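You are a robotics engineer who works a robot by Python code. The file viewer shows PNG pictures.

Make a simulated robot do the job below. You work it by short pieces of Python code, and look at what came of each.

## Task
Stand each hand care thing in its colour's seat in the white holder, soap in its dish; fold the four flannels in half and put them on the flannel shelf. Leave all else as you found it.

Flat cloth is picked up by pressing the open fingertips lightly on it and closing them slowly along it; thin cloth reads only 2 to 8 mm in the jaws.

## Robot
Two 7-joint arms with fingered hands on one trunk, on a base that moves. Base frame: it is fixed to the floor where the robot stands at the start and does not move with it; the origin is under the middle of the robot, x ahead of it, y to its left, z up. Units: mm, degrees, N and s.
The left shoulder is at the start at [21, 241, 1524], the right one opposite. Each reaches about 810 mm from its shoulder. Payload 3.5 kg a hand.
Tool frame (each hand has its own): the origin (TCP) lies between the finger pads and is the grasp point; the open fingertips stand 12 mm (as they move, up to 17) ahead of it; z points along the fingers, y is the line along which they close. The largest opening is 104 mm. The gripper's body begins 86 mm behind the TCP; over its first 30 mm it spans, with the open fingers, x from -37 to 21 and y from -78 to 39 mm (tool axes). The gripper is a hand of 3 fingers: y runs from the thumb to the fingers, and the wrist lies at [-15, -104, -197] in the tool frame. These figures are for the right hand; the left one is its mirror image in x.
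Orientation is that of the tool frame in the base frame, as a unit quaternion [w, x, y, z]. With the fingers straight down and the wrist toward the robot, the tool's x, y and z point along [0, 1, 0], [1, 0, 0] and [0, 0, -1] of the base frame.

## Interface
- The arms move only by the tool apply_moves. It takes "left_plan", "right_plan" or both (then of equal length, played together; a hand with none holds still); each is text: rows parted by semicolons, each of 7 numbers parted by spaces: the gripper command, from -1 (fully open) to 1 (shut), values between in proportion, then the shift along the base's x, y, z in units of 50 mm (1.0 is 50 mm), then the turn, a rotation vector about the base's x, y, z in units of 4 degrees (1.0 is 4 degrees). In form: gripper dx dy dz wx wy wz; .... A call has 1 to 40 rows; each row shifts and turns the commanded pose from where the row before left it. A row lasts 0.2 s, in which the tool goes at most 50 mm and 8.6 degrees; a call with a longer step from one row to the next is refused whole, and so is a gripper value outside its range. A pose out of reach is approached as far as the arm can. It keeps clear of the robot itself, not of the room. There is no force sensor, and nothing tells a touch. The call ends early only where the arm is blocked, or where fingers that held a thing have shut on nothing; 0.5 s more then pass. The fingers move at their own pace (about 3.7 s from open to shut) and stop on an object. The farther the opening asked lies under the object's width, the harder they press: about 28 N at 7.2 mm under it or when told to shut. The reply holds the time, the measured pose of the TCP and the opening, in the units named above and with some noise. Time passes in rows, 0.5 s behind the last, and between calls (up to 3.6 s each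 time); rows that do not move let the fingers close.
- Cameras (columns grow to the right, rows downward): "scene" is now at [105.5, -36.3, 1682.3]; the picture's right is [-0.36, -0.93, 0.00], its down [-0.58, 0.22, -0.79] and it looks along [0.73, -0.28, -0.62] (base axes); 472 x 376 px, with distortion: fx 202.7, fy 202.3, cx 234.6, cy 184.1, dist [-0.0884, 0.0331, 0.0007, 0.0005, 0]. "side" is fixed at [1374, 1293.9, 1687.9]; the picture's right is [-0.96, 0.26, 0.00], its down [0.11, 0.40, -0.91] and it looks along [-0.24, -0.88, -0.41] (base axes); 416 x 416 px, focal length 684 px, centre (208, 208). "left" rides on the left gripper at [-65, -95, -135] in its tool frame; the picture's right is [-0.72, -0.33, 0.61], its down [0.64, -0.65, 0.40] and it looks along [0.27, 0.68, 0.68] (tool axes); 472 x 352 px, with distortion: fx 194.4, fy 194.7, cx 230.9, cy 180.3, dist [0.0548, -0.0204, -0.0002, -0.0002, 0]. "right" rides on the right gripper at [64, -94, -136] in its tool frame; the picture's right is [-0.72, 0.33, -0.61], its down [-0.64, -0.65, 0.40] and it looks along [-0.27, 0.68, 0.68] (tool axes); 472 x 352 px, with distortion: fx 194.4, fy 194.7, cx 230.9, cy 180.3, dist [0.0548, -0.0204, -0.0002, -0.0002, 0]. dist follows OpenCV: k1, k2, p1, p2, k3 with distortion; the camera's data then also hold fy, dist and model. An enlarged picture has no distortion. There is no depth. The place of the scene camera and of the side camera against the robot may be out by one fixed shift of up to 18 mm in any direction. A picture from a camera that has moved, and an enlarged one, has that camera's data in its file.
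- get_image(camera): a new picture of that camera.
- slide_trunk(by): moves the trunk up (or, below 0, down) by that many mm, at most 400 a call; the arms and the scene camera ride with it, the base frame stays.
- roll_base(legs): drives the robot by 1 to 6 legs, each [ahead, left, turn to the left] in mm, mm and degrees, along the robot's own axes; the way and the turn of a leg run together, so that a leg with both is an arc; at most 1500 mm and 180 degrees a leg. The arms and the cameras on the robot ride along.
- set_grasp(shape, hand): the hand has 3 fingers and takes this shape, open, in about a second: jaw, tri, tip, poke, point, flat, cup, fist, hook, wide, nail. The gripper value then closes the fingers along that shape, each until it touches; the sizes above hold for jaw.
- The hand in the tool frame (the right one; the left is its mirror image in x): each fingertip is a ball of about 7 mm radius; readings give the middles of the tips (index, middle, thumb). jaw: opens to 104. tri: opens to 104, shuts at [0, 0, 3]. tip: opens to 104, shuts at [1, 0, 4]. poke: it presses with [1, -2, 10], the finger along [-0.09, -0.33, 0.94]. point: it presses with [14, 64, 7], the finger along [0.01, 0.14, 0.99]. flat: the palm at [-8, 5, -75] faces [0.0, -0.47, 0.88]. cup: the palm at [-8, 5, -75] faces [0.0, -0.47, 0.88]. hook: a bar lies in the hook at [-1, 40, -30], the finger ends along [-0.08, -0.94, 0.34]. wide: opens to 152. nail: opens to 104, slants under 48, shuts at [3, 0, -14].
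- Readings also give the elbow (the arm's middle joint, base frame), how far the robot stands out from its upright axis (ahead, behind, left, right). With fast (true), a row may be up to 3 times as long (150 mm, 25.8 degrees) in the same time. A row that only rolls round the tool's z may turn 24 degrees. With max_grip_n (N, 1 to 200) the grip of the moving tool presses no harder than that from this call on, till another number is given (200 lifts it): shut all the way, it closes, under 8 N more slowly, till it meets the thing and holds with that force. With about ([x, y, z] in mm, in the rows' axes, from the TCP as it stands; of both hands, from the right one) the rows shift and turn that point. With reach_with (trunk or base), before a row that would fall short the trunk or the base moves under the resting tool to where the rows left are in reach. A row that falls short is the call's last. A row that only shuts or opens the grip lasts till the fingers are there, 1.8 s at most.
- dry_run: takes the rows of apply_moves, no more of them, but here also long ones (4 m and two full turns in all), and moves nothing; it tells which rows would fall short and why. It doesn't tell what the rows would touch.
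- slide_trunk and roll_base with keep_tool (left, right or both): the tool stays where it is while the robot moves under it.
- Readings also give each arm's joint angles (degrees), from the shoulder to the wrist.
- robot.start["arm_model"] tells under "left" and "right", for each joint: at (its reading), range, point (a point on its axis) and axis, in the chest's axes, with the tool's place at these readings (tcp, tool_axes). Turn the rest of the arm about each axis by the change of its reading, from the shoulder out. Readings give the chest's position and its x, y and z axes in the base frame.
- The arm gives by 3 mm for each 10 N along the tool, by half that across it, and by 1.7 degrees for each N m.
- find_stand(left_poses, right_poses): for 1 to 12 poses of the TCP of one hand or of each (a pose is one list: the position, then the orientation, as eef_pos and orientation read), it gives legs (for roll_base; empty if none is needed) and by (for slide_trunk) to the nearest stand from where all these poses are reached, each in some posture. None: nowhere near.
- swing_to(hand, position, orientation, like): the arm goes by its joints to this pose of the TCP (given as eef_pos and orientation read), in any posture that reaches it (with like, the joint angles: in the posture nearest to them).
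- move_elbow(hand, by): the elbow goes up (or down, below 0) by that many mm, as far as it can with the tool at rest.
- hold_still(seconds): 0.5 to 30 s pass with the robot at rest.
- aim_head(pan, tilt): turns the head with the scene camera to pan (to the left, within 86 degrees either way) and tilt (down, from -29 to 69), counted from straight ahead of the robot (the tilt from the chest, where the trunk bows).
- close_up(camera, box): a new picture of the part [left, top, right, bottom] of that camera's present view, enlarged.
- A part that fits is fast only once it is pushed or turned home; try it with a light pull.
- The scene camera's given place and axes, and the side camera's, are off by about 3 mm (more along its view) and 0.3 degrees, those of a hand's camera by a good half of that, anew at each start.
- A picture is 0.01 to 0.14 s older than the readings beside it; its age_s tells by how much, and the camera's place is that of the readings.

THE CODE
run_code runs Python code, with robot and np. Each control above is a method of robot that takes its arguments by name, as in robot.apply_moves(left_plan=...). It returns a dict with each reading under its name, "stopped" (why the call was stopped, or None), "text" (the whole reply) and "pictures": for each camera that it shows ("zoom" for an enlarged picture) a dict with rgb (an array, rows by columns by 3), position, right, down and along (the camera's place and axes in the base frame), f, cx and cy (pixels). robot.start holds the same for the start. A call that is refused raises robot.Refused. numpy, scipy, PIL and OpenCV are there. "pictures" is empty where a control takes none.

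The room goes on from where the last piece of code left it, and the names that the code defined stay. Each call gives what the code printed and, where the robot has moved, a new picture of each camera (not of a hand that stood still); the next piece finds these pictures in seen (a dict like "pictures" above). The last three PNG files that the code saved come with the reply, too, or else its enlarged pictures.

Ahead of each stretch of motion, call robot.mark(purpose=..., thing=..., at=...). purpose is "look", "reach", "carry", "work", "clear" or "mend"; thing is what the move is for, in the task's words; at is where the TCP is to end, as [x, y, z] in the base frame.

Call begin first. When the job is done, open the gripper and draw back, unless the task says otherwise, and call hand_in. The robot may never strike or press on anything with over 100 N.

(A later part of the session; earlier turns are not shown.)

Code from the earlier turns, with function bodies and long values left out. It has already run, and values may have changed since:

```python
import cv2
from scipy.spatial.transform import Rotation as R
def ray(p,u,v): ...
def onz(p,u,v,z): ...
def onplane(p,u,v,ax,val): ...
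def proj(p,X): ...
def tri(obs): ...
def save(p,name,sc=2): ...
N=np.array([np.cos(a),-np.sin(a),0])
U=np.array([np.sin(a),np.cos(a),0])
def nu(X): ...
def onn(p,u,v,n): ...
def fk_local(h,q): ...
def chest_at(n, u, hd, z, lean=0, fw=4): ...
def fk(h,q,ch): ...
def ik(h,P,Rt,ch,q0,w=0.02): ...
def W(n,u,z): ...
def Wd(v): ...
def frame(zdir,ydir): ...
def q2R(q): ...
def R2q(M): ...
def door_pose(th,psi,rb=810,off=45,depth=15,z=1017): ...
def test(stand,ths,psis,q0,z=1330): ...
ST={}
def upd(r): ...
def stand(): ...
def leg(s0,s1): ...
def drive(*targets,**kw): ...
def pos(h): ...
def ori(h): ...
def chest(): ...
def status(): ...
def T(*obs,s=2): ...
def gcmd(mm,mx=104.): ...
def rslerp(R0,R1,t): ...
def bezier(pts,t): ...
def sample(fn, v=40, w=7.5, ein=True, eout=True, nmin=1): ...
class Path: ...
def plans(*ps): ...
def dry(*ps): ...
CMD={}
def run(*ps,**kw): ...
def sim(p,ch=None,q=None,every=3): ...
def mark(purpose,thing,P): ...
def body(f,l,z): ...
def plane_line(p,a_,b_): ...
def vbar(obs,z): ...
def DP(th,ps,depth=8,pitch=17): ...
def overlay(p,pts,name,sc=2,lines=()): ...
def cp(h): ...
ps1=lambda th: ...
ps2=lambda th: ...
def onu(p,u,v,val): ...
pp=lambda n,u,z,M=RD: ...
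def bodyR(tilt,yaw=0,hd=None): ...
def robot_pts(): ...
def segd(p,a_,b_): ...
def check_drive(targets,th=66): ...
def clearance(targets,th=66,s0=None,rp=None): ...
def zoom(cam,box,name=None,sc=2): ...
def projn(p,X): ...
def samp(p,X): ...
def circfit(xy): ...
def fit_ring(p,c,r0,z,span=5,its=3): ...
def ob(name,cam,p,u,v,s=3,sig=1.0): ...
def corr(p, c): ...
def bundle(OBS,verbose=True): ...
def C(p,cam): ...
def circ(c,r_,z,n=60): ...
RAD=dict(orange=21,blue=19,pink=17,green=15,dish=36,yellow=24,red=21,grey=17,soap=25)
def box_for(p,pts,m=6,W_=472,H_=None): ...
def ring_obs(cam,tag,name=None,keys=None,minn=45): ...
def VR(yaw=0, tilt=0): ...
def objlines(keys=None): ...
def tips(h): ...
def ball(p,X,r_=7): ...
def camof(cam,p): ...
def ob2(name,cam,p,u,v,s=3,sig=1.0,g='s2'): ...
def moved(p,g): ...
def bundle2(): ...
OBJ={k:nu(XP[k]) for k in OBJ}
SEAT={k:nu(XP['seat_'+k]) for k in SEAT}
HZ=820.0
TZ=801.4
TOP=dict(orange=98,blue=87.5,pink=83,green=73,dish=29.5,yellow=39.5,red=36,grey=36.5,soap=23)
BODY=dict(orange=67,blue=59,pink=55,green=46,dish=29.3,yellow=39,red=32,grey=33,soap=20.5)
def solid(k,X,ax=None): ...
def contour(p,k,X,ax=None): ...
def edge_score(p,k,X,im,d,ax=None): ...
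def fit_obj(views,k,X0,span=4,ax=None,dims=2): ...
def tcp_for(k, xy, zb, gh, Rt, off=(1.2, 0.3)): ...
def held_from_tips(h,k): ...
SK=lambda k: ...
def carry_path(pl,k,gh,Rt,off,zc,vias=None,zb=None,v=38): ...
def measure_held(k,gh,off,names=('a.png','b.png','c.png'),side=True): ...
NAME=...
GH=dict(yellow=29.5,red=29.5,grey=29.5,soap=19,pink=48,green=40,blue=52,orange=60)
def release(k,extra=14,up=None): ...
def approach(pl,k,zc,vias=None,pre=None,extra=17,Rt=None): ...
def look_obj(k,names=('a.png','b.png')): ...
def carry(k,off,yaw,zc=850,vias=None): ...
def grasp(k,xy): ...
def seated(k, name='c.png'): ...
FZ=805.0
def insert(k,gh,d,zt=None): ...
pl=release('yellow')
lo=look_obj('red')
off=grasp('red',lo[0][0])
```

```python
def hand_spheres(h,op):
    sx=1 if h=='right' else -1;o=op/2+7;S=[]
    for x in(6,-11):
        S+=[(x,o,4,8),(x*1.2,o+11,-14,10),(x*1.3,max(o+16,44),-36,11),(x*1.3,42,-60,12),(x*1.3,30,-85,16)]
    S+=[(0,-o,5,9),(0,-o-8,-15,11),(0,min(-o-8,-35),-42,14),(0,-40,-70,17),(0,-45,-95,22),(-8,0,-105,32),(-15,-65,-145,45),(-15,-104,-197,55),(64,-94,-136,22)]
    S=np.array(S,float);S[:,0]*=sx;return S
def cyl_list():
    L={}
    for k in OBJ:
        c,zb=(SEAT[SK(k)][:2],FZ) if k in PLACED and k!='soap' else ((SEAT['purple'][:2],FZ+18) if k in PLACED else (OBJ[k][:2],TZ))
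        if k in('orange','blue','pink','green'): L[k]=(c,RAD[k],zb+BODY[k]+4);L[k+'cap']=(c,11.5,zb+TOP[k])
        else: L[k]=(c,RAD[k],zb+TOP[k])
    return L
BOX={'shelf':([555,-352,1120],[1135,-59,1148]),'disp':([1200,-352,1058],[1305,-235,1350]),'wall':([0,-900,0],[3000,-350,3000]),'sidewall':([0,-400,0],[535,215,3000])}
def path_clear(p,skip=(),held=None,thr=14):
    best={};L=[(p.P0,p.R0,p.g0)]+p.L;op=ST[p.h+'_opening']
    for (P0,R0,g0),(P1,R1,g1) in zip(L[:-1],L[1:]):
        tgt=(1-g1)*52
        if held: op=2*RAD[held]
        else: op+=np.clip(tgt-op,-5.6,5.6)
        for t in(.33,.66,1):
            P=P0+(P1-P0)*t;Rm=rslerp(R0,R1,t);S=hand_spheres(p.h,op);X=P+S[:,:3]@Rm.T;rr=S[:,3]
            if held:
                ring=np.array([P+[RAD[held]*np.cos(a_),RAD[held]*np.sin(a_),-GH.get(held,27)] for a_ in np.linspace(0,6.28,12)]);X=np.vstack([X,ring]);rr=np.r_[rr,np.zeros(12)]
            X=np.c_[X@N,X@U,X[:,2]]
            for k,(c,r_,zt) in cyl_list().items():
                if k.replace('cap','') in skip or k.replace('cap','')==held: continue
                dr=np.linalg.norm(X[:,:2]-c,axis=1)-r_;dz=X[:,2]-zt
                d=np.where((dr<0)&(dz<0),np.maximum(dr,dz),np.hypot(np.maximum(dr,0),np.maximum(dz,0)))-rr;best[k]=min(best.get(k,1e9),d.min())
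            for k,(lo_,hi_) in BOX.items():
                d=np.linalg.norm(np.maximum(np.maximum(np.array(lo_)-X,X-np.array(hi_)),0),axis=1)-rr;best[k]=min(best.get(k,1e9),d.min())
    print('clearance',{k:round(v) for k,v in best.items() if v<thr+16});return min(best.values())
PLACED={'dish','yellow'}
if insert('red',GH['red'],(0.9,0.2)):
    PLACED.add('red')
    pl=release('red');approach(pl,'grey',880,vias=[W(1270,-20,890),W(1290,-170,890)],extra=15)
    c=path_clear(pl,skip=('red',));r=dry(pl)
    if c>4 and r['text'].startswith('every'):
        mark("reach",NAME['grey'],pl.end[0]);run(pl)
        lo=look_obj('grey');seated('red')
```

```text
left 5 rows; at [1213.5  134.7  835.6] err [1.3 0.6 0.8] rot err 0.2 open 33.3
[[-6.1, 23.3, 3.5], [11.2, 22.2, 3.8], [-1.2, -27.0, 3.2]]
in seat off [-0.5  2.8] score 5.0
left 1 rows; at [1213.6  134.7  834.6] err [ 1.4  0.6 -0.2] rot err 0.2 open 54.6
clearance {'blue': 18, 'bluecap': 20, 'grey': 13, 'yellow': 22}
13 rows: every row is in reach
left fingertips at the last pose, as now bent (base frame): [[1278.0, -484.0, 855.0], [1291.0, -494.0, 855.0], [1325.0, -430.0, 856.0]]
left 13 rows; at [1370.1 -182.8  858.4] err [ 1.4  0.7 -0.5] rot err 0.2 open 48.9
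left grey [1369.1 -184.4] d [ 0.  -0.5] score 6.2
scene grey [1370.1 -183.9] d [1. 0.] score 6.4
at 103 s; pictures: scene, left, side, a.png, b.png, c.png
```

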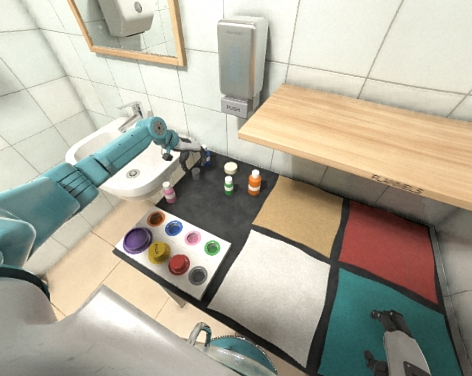

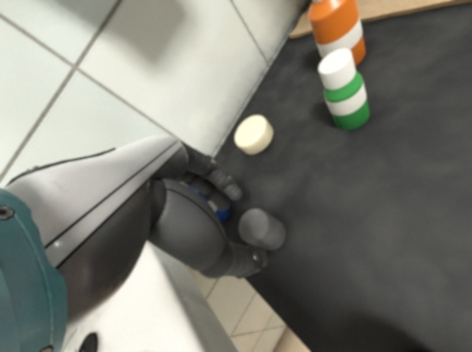

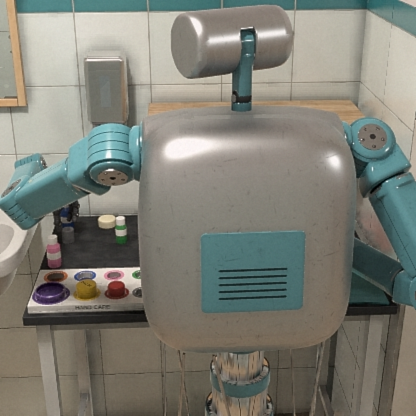

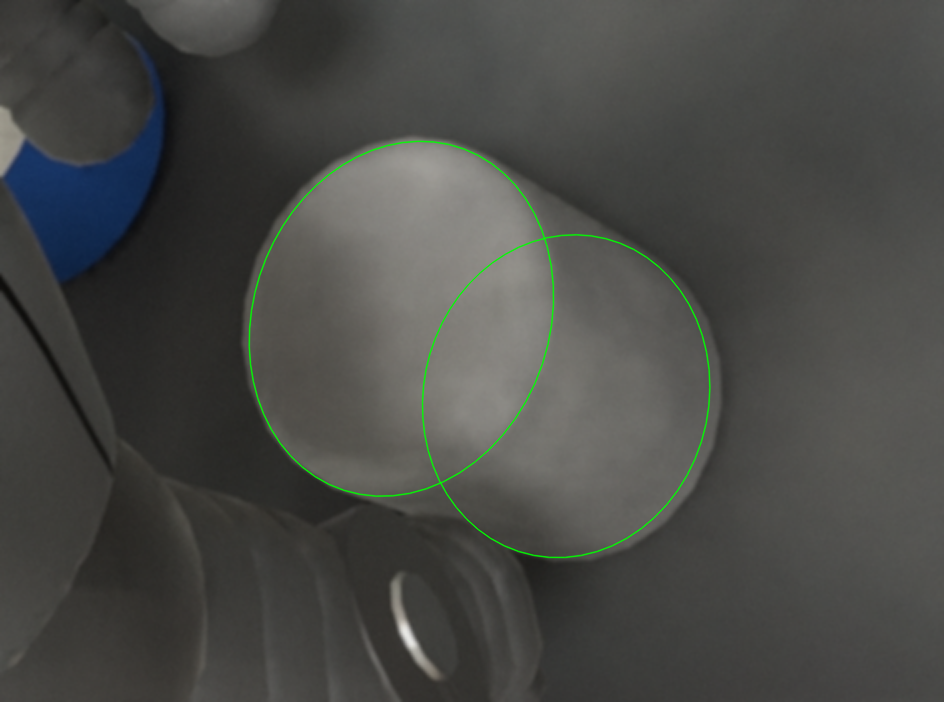

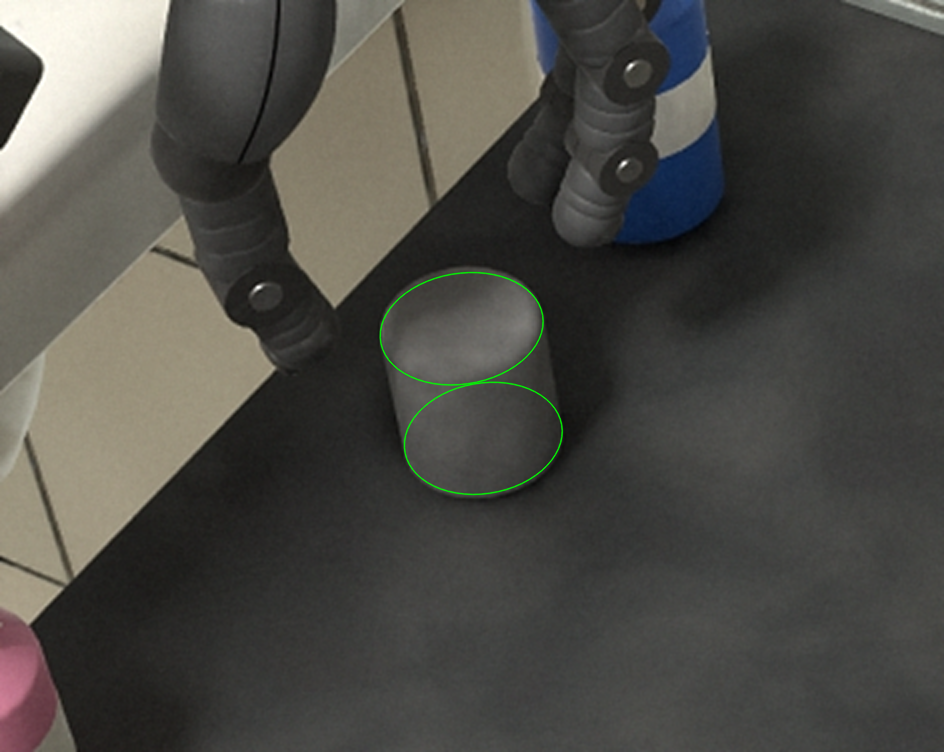

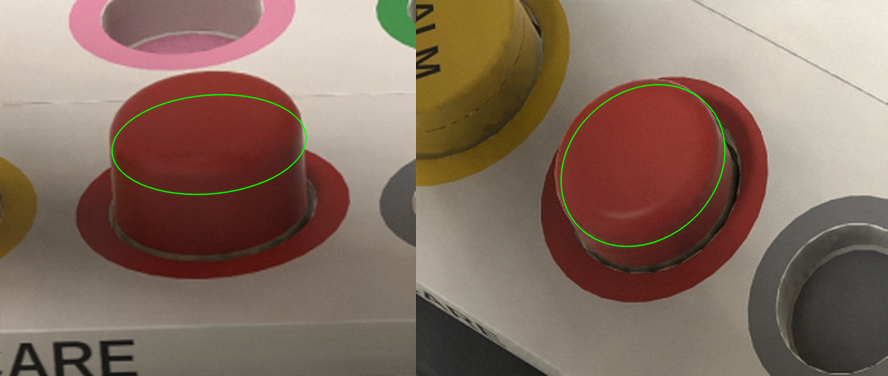

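```python
def rebase(h='left'): CMD[h]=(pos(h),CMD[h][1],CMD[h][2])
def carry(k,off,yaw,zc=850,vias=None):
    rebase();pl=carry_path(cp('left'),k,GH[k],VR(yaw),off,zc,vias)
    c=path_clear(pl,held=k);r=dry(pl)
    if not r['text'].startswith('every') or c<4: return None
    mark("carry",NAME[k],pl.end[0]);run(pl)
    return measure_held(k,GH[k],off)
RAD['grey']=17.3
rebase();off=grasp('grey',(1369.4,-184))
if off: m=carry('grey',off,-45,zc=836,vias=[W(1300,-150,880),W(1200,-50,880)])
```

```text
left 3 rows; at [1368.9 -184.3  831.1] err [0.3 0.3 0.2] rot err 0.2 open 28.9
in hand [-0.3 -0.4 29.7] score 5.4 tips [-1.1  0.9 22.3] [[-6.1, 22.7, 4.3], [11.5, 19.4, 3.7], [-0.9, -21.4, 2.7]]
clearance {'blue': 14, 'bluecap': 21, 'red': 17}
13 rows: every row is in reach
left fingertips at the last pose, as now bent (base frame): [[1133.0, -110.0, 852.0], [1144.0, -123.0, 852.0], [1171.0, -90.0, 853.0]]
left 13 rows; at [1151.2  135.3  855.9] err [-0.6 -0.6  0.4] rot err 0.4 open 28.6
left thing-seat [-0.6  0.1] score 5.2 ring None
scene thing-seat [-2.8  2.1] score 6.0 ring None
side thing-seat [ 0.7 -2.4] score 3.6 ring None
tips [ 0.2  1.1 22.5] -> thing-seat [-1.2 -2.1] bottom z 826.4
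at 109 s; pictures: scene, left, side, a.png, b.png, c.png
```

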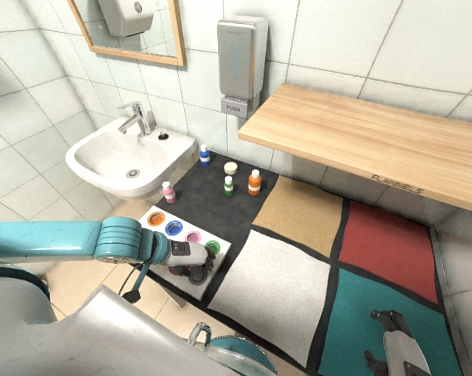

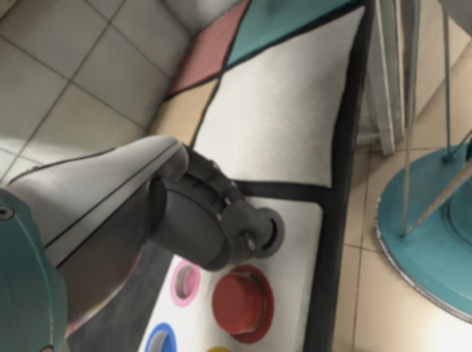

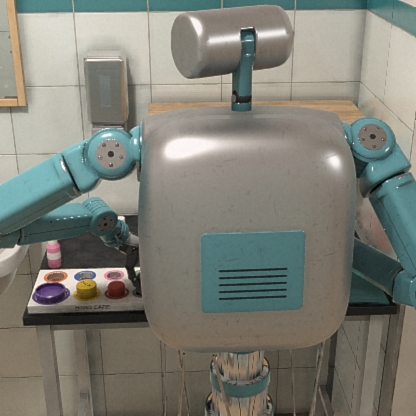

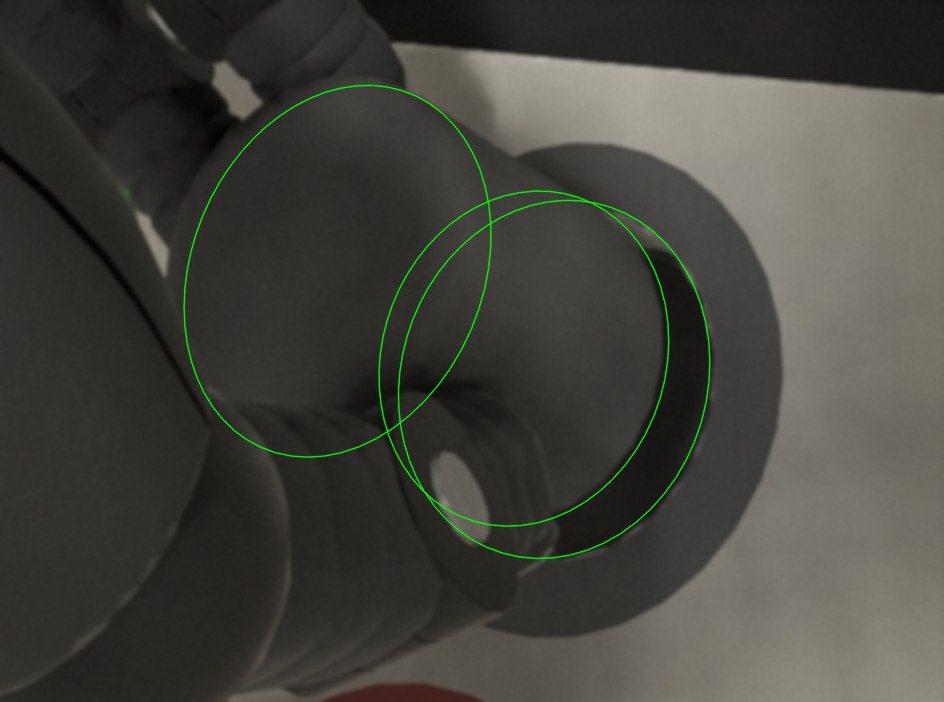

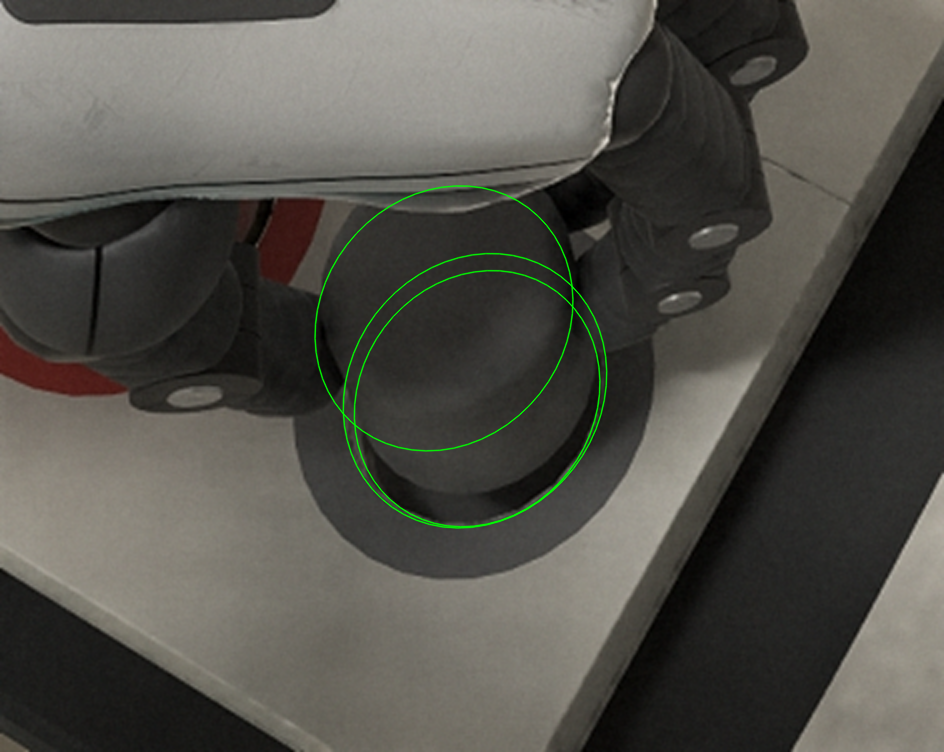

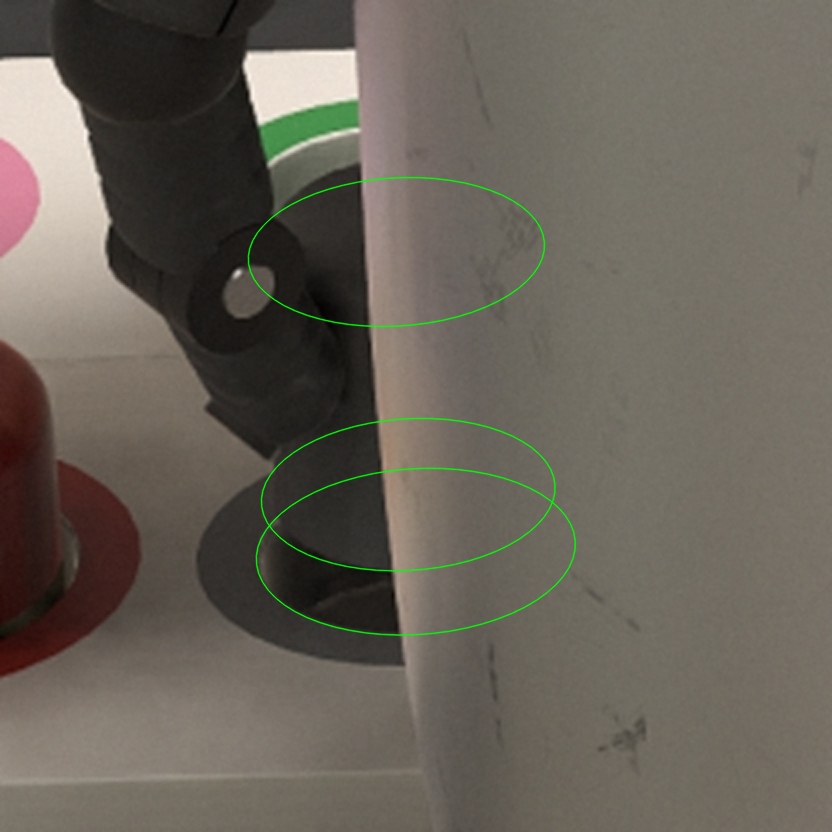

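```python
rebase()
if insert('grey',GH['grey'],(-0.7,-0.5)):
    PLACED.add('grey')
    pl=release('grey',extra=12);approach(pl,'soap',875,vias=[W(1300,-60,890),W(1310,-200,890)],extra=17)
    c=path_clear(pl,skip=('grey',));r=dry(pl)
    if c>4 and r['text'].startswith('every'):
        mark("reach",NAME['soap'],pl.end[0]);run(pl);status()
        lo=look_obj('soap');seated('grey')
```

```text
left 5 rows; at [1151.6  135.9  835.5] err [-0.3  0.1  0.7] rot err 0.4 open 27.3
[[-6.1, 21.2, 3.9], [11.3, 19.0, 3.2], [1.4, -22.0, 2.9]]
in seat off [-1.8 -5. ] score 4.6
at 110 s; pictures: scene, left, side, a.png
```

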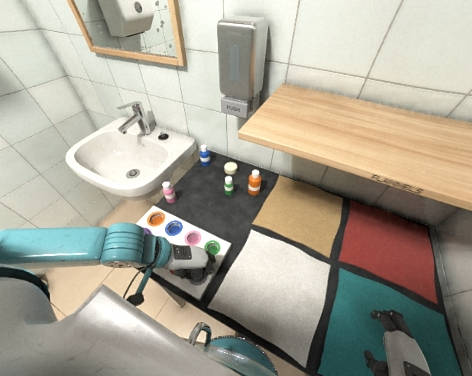

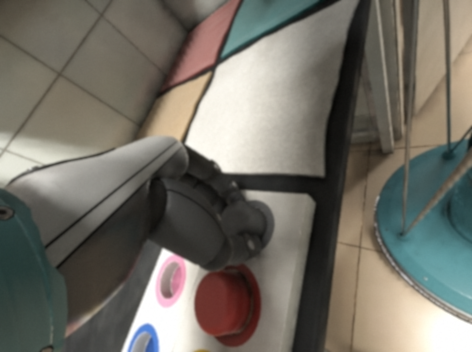

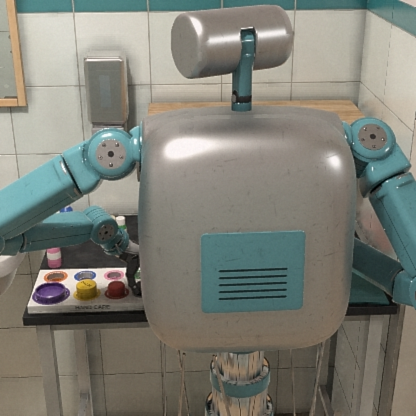

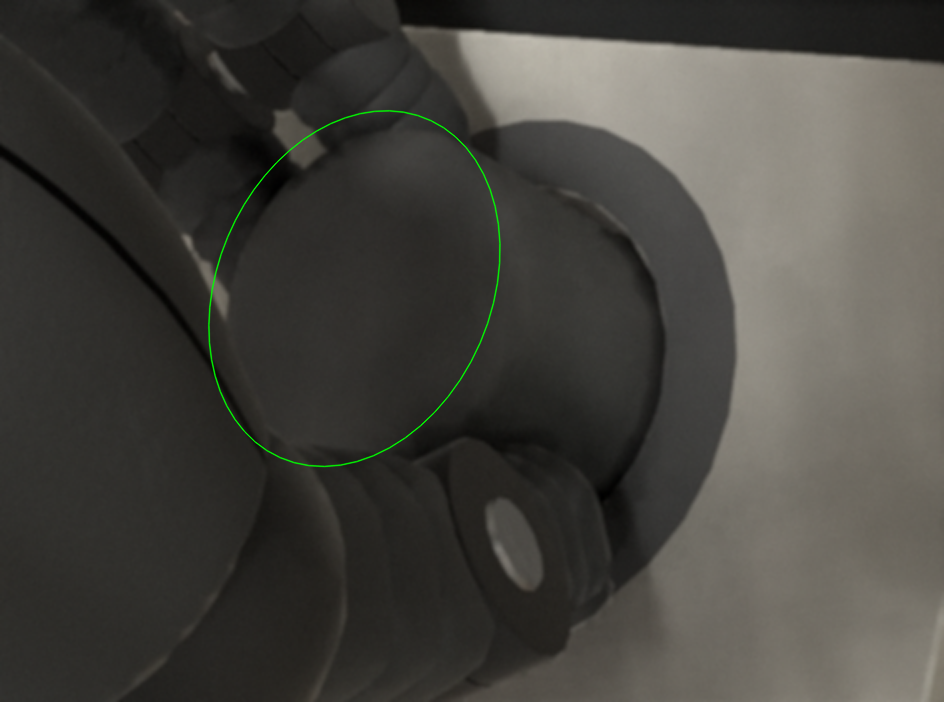

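```python
def insert(k,gh,d,zt=None):
    rebase();P0,Rt,_=CMD['left'];P1=P0-W(d[0],d[1],0)-[0,0,3]
    zt=max(FZ+gh+0.6,HZ+14.5) if zt is None else zt
    P2=P1.copy();P2[2]=zt
    def grab():
        return cv2.cvtColor(zoom('left',[205,185,275,250])['rgb'].astype(np.uint8),cv2.COLOR_RGB2GRAY)
    mark("carry",NAME[k],P2);t0=np.array(ST['left_fingertips'])
    run(cp('left').to(P1,v=5,eout=False).to(P2,v=6,ein=False))
    e=nu(pos('left')-P2);rot=np.degrees(R.from_matrix(ori('left')@Rt.T).magnitude());dt=np.abs(np.array(ST['left_fingertips'])-t0).max();print('tip change',dt)
    zoom('left',[195,160,315,275],'a.png')
    return e[2]<1.5 and rot<1.0 and dt<3
PLACED.add('grey')
pl=release('grey',extra=12);approach(pl,'soap',875,vias=[W(1300,-60,890),W(1310,-200,890)],extra=17)
c=path_clear(pl,skip=('grey',));r=dry(pl)
if c>4 and r['text'].startswith('every'):
    mark("reach",NAME['soap'],pl.end[0]);run(pl);status()
    lo=look_obj('soap');seated('grey')
```

```text
left 1 rows; at [1151.9  135.8  834.2] err [ 0.   0.1 -0.6] rot err 0.3 open 44.2
clearance {'green': 26, 'greencap': 17, 'red': 13, 'soap': 13, 'disp': 9, 'wall': 4}
15 rows: every row is in reach
left fingertips at the last pose, as now bent (base frame): [[1173.0, -560.0, 841.0], [1190.0, -562.0, 841.0], [1186.0, -500.0, 842.0]]
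left 15 rows; at [1266.3 -278.1  845.4] err [-0.1 -0.1  0. ] rot err 0.1 open 67.6
t 114.8 stand [942.2 384.8 -89.8] chest [ 943.9  353.5 1243.4] lean 5.7 out [740.0, 240.0, 410.0, 420.0] trunk [-338.0, 416.0]
left [1266.3 -278.1  845.4] z [  -0.   -0. -100.] y [   9. -100.    0.] open 67.6 q [54.9, 22.9, -33.9, 48.6, 30.4, -52.0, 15.2] elbow [1288.8  104.8 1074. ]
right [744.1  90.  870.2] z [ -0. -43. -90.] y [ -0. -90.  43.] open 57.7 q [-39.3, 23.9, -18.9, 141.4, -40.3, -41.6, 50.0] elbow [ 588.1  510.  1025. ]
left soap [1267.2 -280.4] d [ 0.2 -2.2] score 6.5
scene soap [1265.9 -277.9] d [-1.   0.3] score 7.0
at 115 s; pictures: scene, left, side, a.png, b.png, c.png
```

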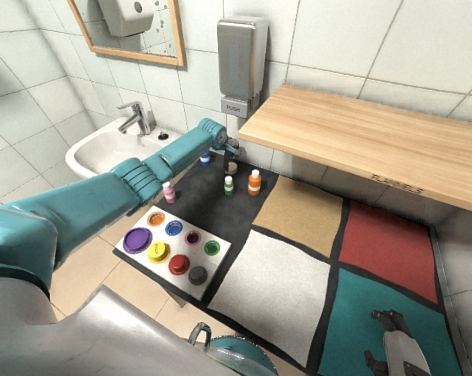

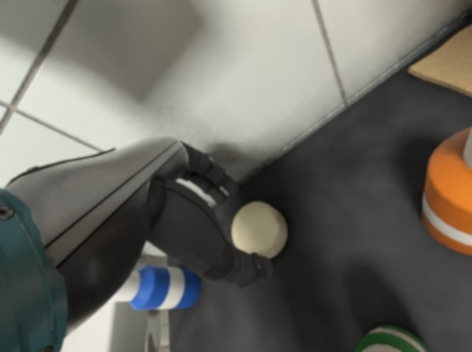

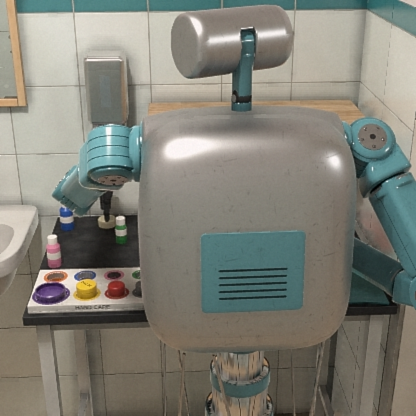

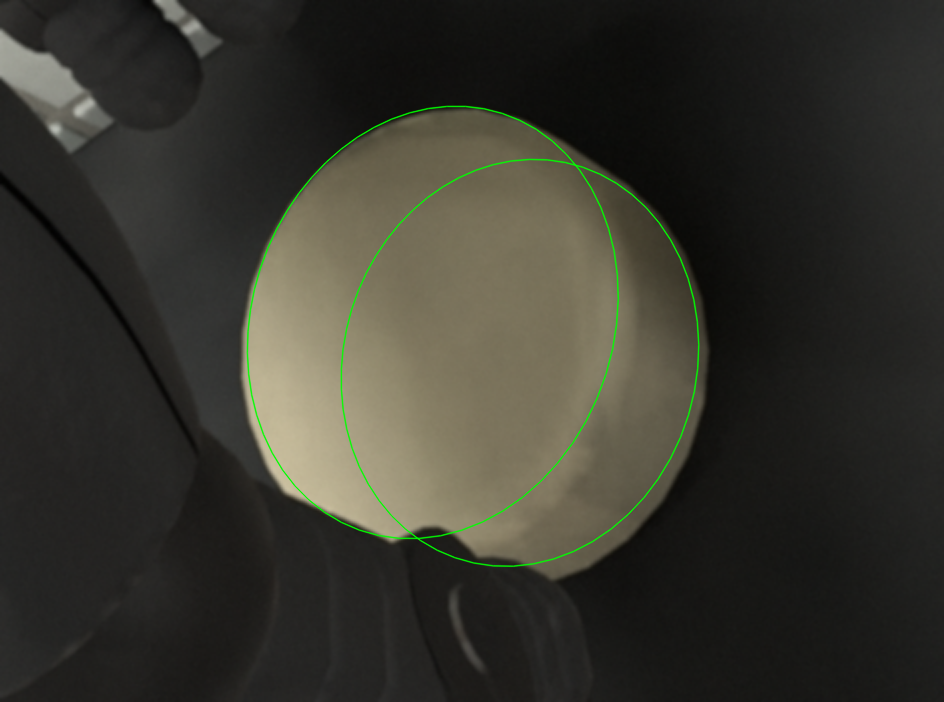

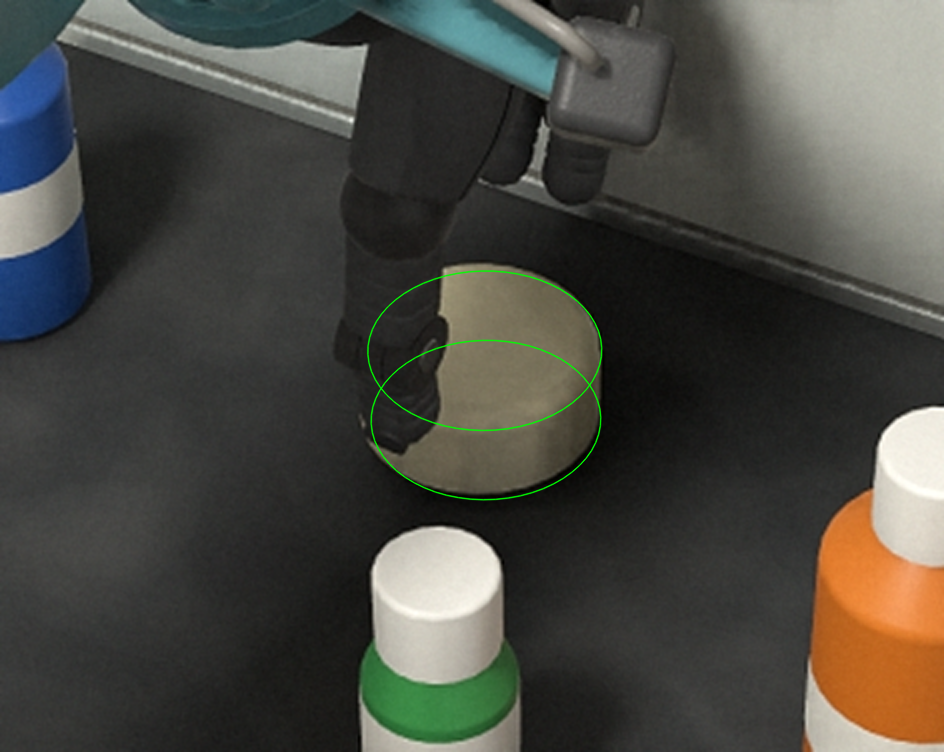

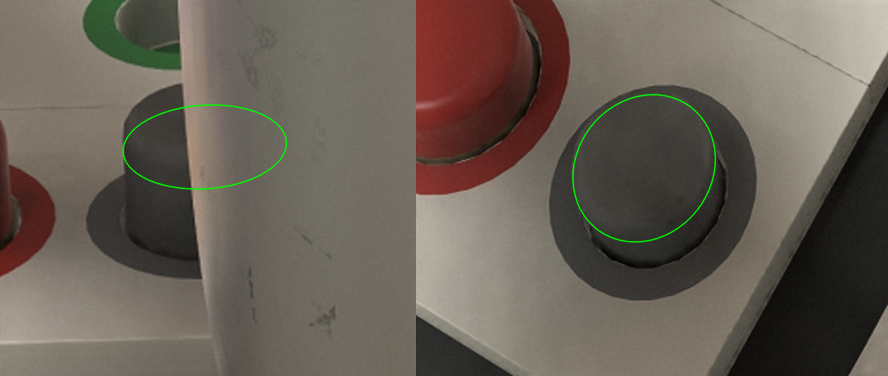

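```python
RAD['soap']=25.7;GH['soap']=20.5
rebase();off=grasp('soap',(1266.8,-278.7))
if off:
    rebase();Pe=tcp_for('soap',SEAT['purple'],841,GH['soap'],VR(5),off);P0=pos('left')
    pl=cp('left').to(P0+W(0,3,10),v=12,eout=False).to(Pe,VR(5),via=[W(1290,-200,840),W(1290,-60,880),W(1320,80,900),Pe+[0,0,30]],v=38,ein=False)
    c=path_clear(pl,held='soap');r=dry(pl)
    if c>4 and r['text'].startswith('every'):
        mark("carry","soap",Pe);run(pl)
        Rt=ori('left');X0=pos('left')+Rt[:,0]*off[0]+Rt[:,1]*off[1]-[0,0,GH['soap']]
        for cam,cal,nm in(('left','left','a.png'),('scene','scene2','b.png')):
            p=C(robot.get_image(camera=cam)['pictures'][cam],cal);z=C(zoom(cam,box_for(p,np.vstack([solid('soap',X0)[::6],circ(SEAT['purple'],40,HZ,12)]),8)),cal)
            X,s_=fit_obj([z],'soap',X0);print(cam,nu(X)[:2]-SEAT['purple'][:2],s_)
            overlay(z,[],nm,2,[circ(nu(X),25.7,X0[2]),circ(SEAT['purple'],36,FZ+29.3),circ(SEAT['purple'],31.5,FZ+29.3)])
```

```text
left 3 rows; at [1266.7 -279.   821.7] err [ 0.3  0.6 -0.2] rot err 0.3 open 40.0
in hand [ 0.1 -2.3 20.3] score 6.9 tips [-0.7 -1.5 29.6] [[-5.8, 27.6, 4.4], [10.8, 25.7, 3.1], [-0.2, -31.1, 2.8]]
clearance {'dish': 6, 'green': 25, 'greencap': 28, 'disp': 15, 'wall': 12}
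14 rows: every row is in reach
left fingertips at the last pose, as now bent (base frame): [[1359.0, -178.0, 857.0], [1376.0, -179.0, 857.0], [1372.0, -121.0, 858.0]]
left 14 rows; at [1370.7  131.7  861.1] err [ 0.5 -0.2 -0.4] rot err 0.3 open 40.0
left [ 0.5 -0.2] 6.5979421965944605
scene [1.8 0.3] 7.815509034596062
at 121 s; pictures: scene, left, side, a.png, b.png
```

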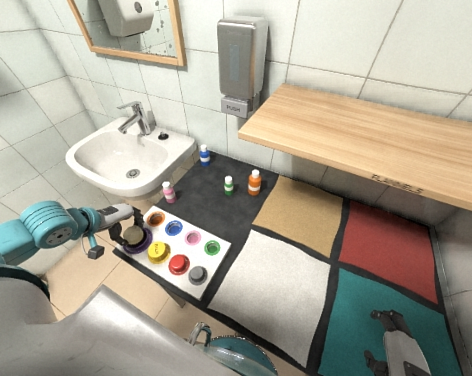

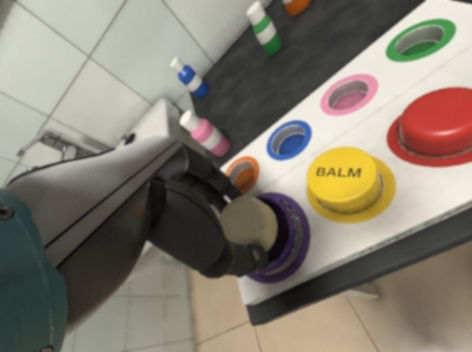

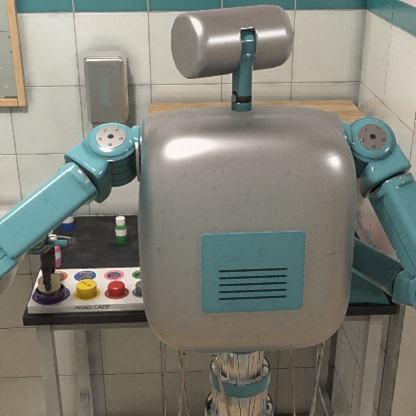

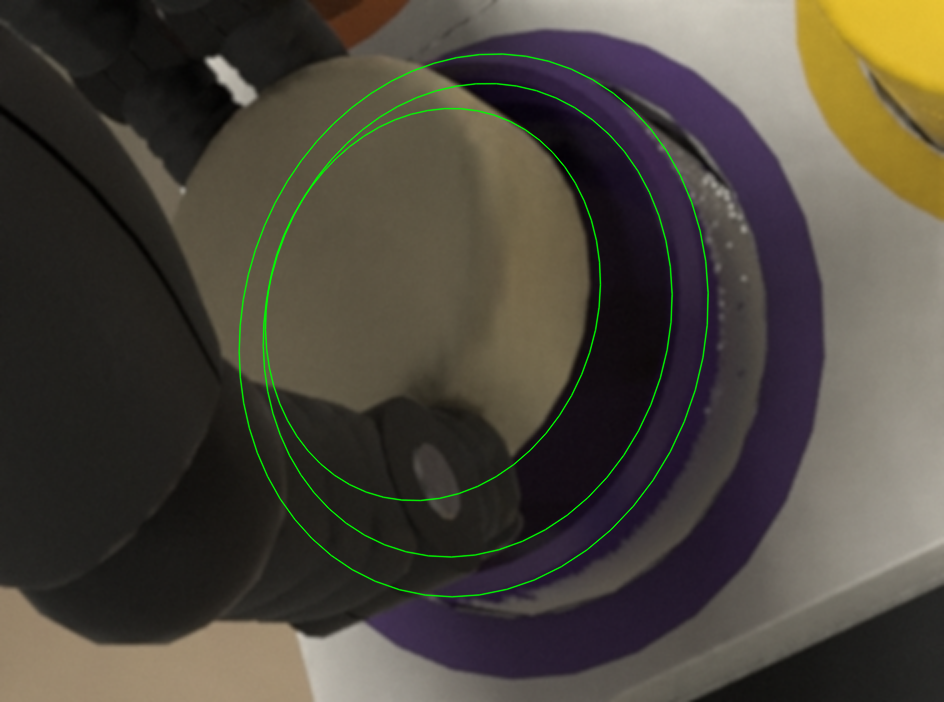

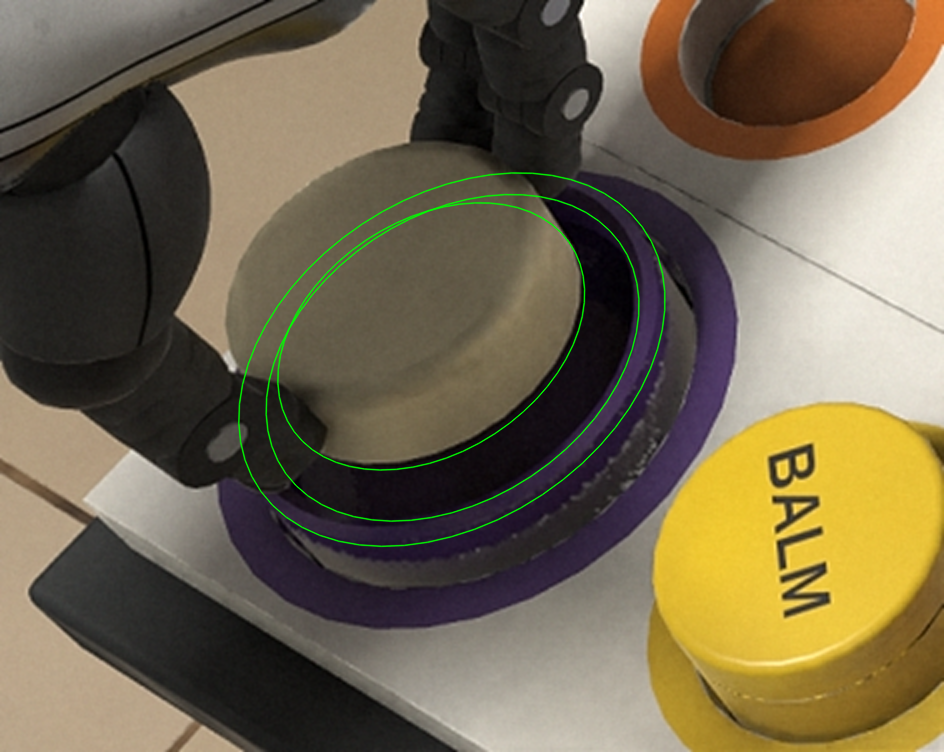

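```python
if insert('soap',GH['soap'],(0.5,0),zt=848.5):
    PLACED.add('soap')
    pl=release('soap',extra=12,up=22);approach(pl,'pink',925)
    c=path_clear(pl,skip=('soap','dish'));r=dry(pl)
    if c>4 and r['text'].startswith('every'):
        mark("reach",NAME['pink'],pl.end[0]);run(pl)
        lo=look_obj('pink');zoom('scene',[112,212,170,265],'c.png')
```

```text
left 3 rows; at [1369.8  131.1  848.6] err [-0.4 -0.6  0.1] rot err 0.3 open 40.0
tip change 0.0
left 1 rows; at [1369.7  131.5  848.7] err [-0.6 -0.2  0.2] rot err 0.3 open 63.7
clearance {'pinkcap': 18}
7 rows: every row is in reach
left fingertips at the last pose, as now bent (base frame): [[1328.0, -362.0, 901.0], [1345.0, -369.0, 901.0], [1363.0, -292.0, 902.0]]
left 7 rows; at [1387.8  -46.9  905.6] err [ 0.3 -0.3  0.2] rot err 0.3 open 50.4
left pink [1387.5  -46.6] d [-0.5  0.3] score 7.8
scene pink [1388.   -47.1] d [ 0.  -0.2] score 7.5
at 125 s; pictures: scene, left, side, a.png, b.png, c.png
```

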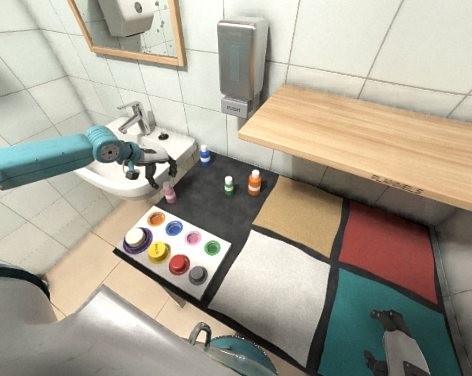

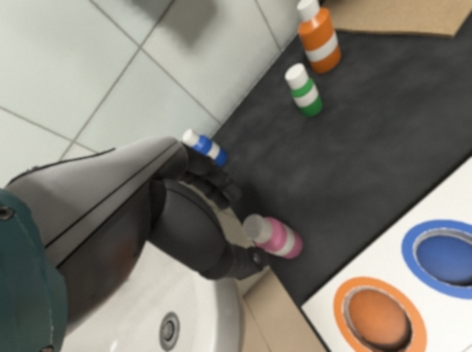

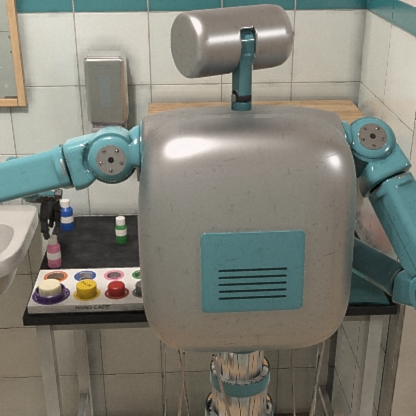

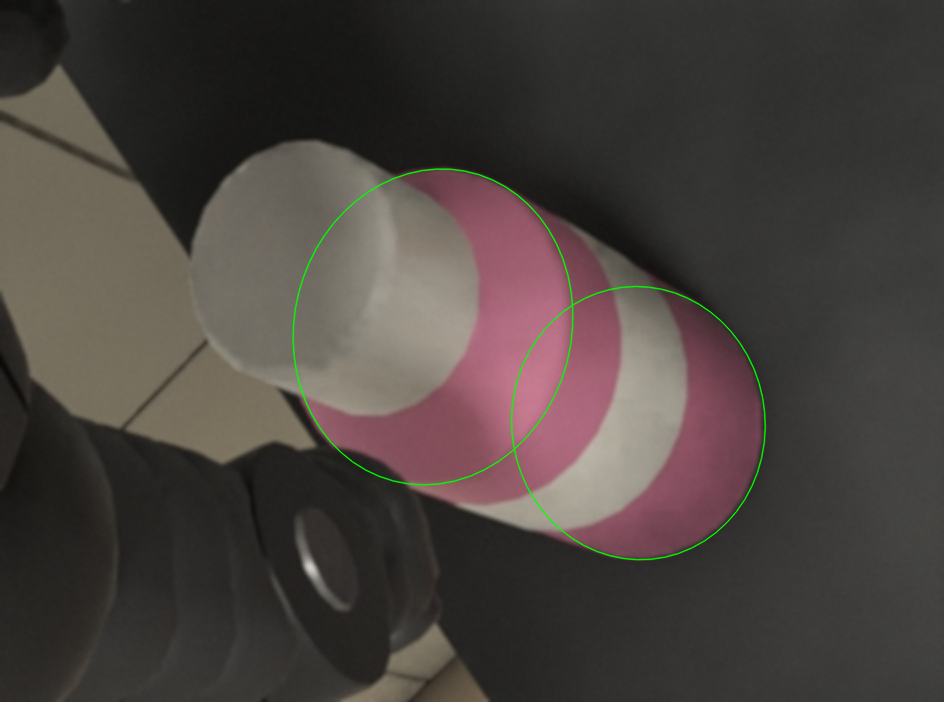

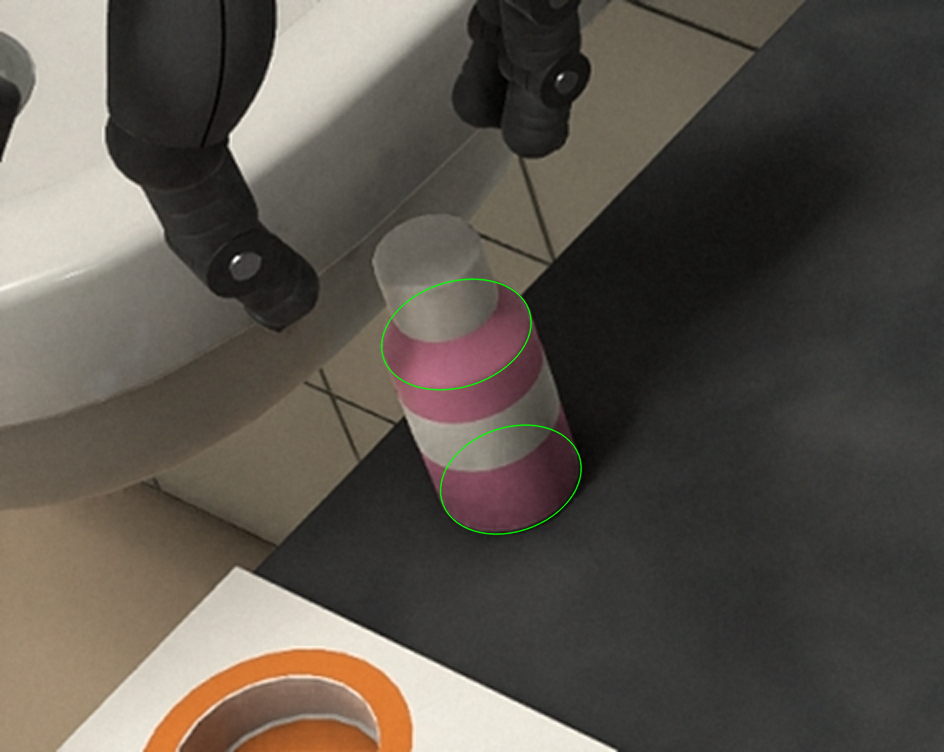

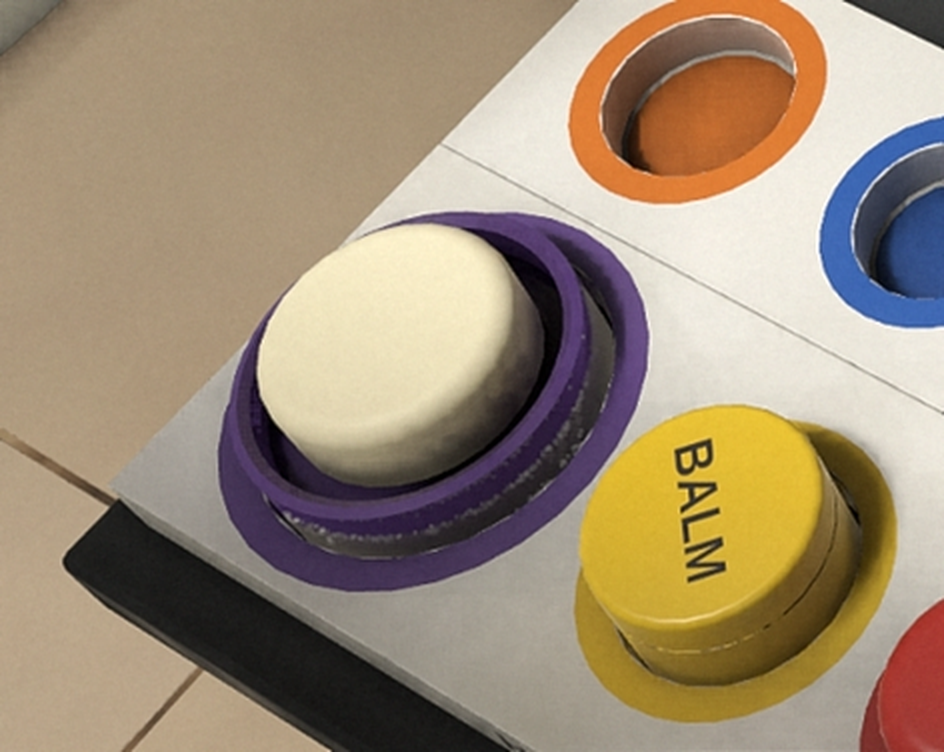

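```python
rebase();off=grasp('pink',(1387.7,-46.8))
if off: m=carry('pink',off,-10,zc=836)
```

```text
left 6 rows; at [1386.3  -47.5  848.9] err [-0.8 -0.  -0.5] rot err 0.3 open 27.8
in hand [ 0.9 -2.  47.5] score 6.6 tips [ 1.1 -0.6 22.3] [[-5.5, 20.7, 4.5], [11.1, 19.3, 3.7], [0.3, -22.8, 3.5]]
clearance {}
8 rows: every row is in reach
left fingertips at the last pose, as now bent (base frame): [[1196.0, -219.0, 870.0], [1212.0, -224.0, 870.0], [1217.0, -181.0, 871.0]]
left 8 rows; at [1225.1   48.7  874.5] err [ 0.3 -0.2  0.5] rot err 0.4 open 26.8
left thing-seat [ 0.6 -0.4] score 6.2 ring None
scene thing-seat [ 1.1 -0.9] score 6.6 ring None
side thing-seat [1.1 0.1] score 7.3 ring None
tips [ 1.7 -0.7 22.1] -> thing-seat [ 0.9 -1.5] bottom z 826.5
at 130 s; pictures: scene, left, side, a.png, b.png, c.png
```

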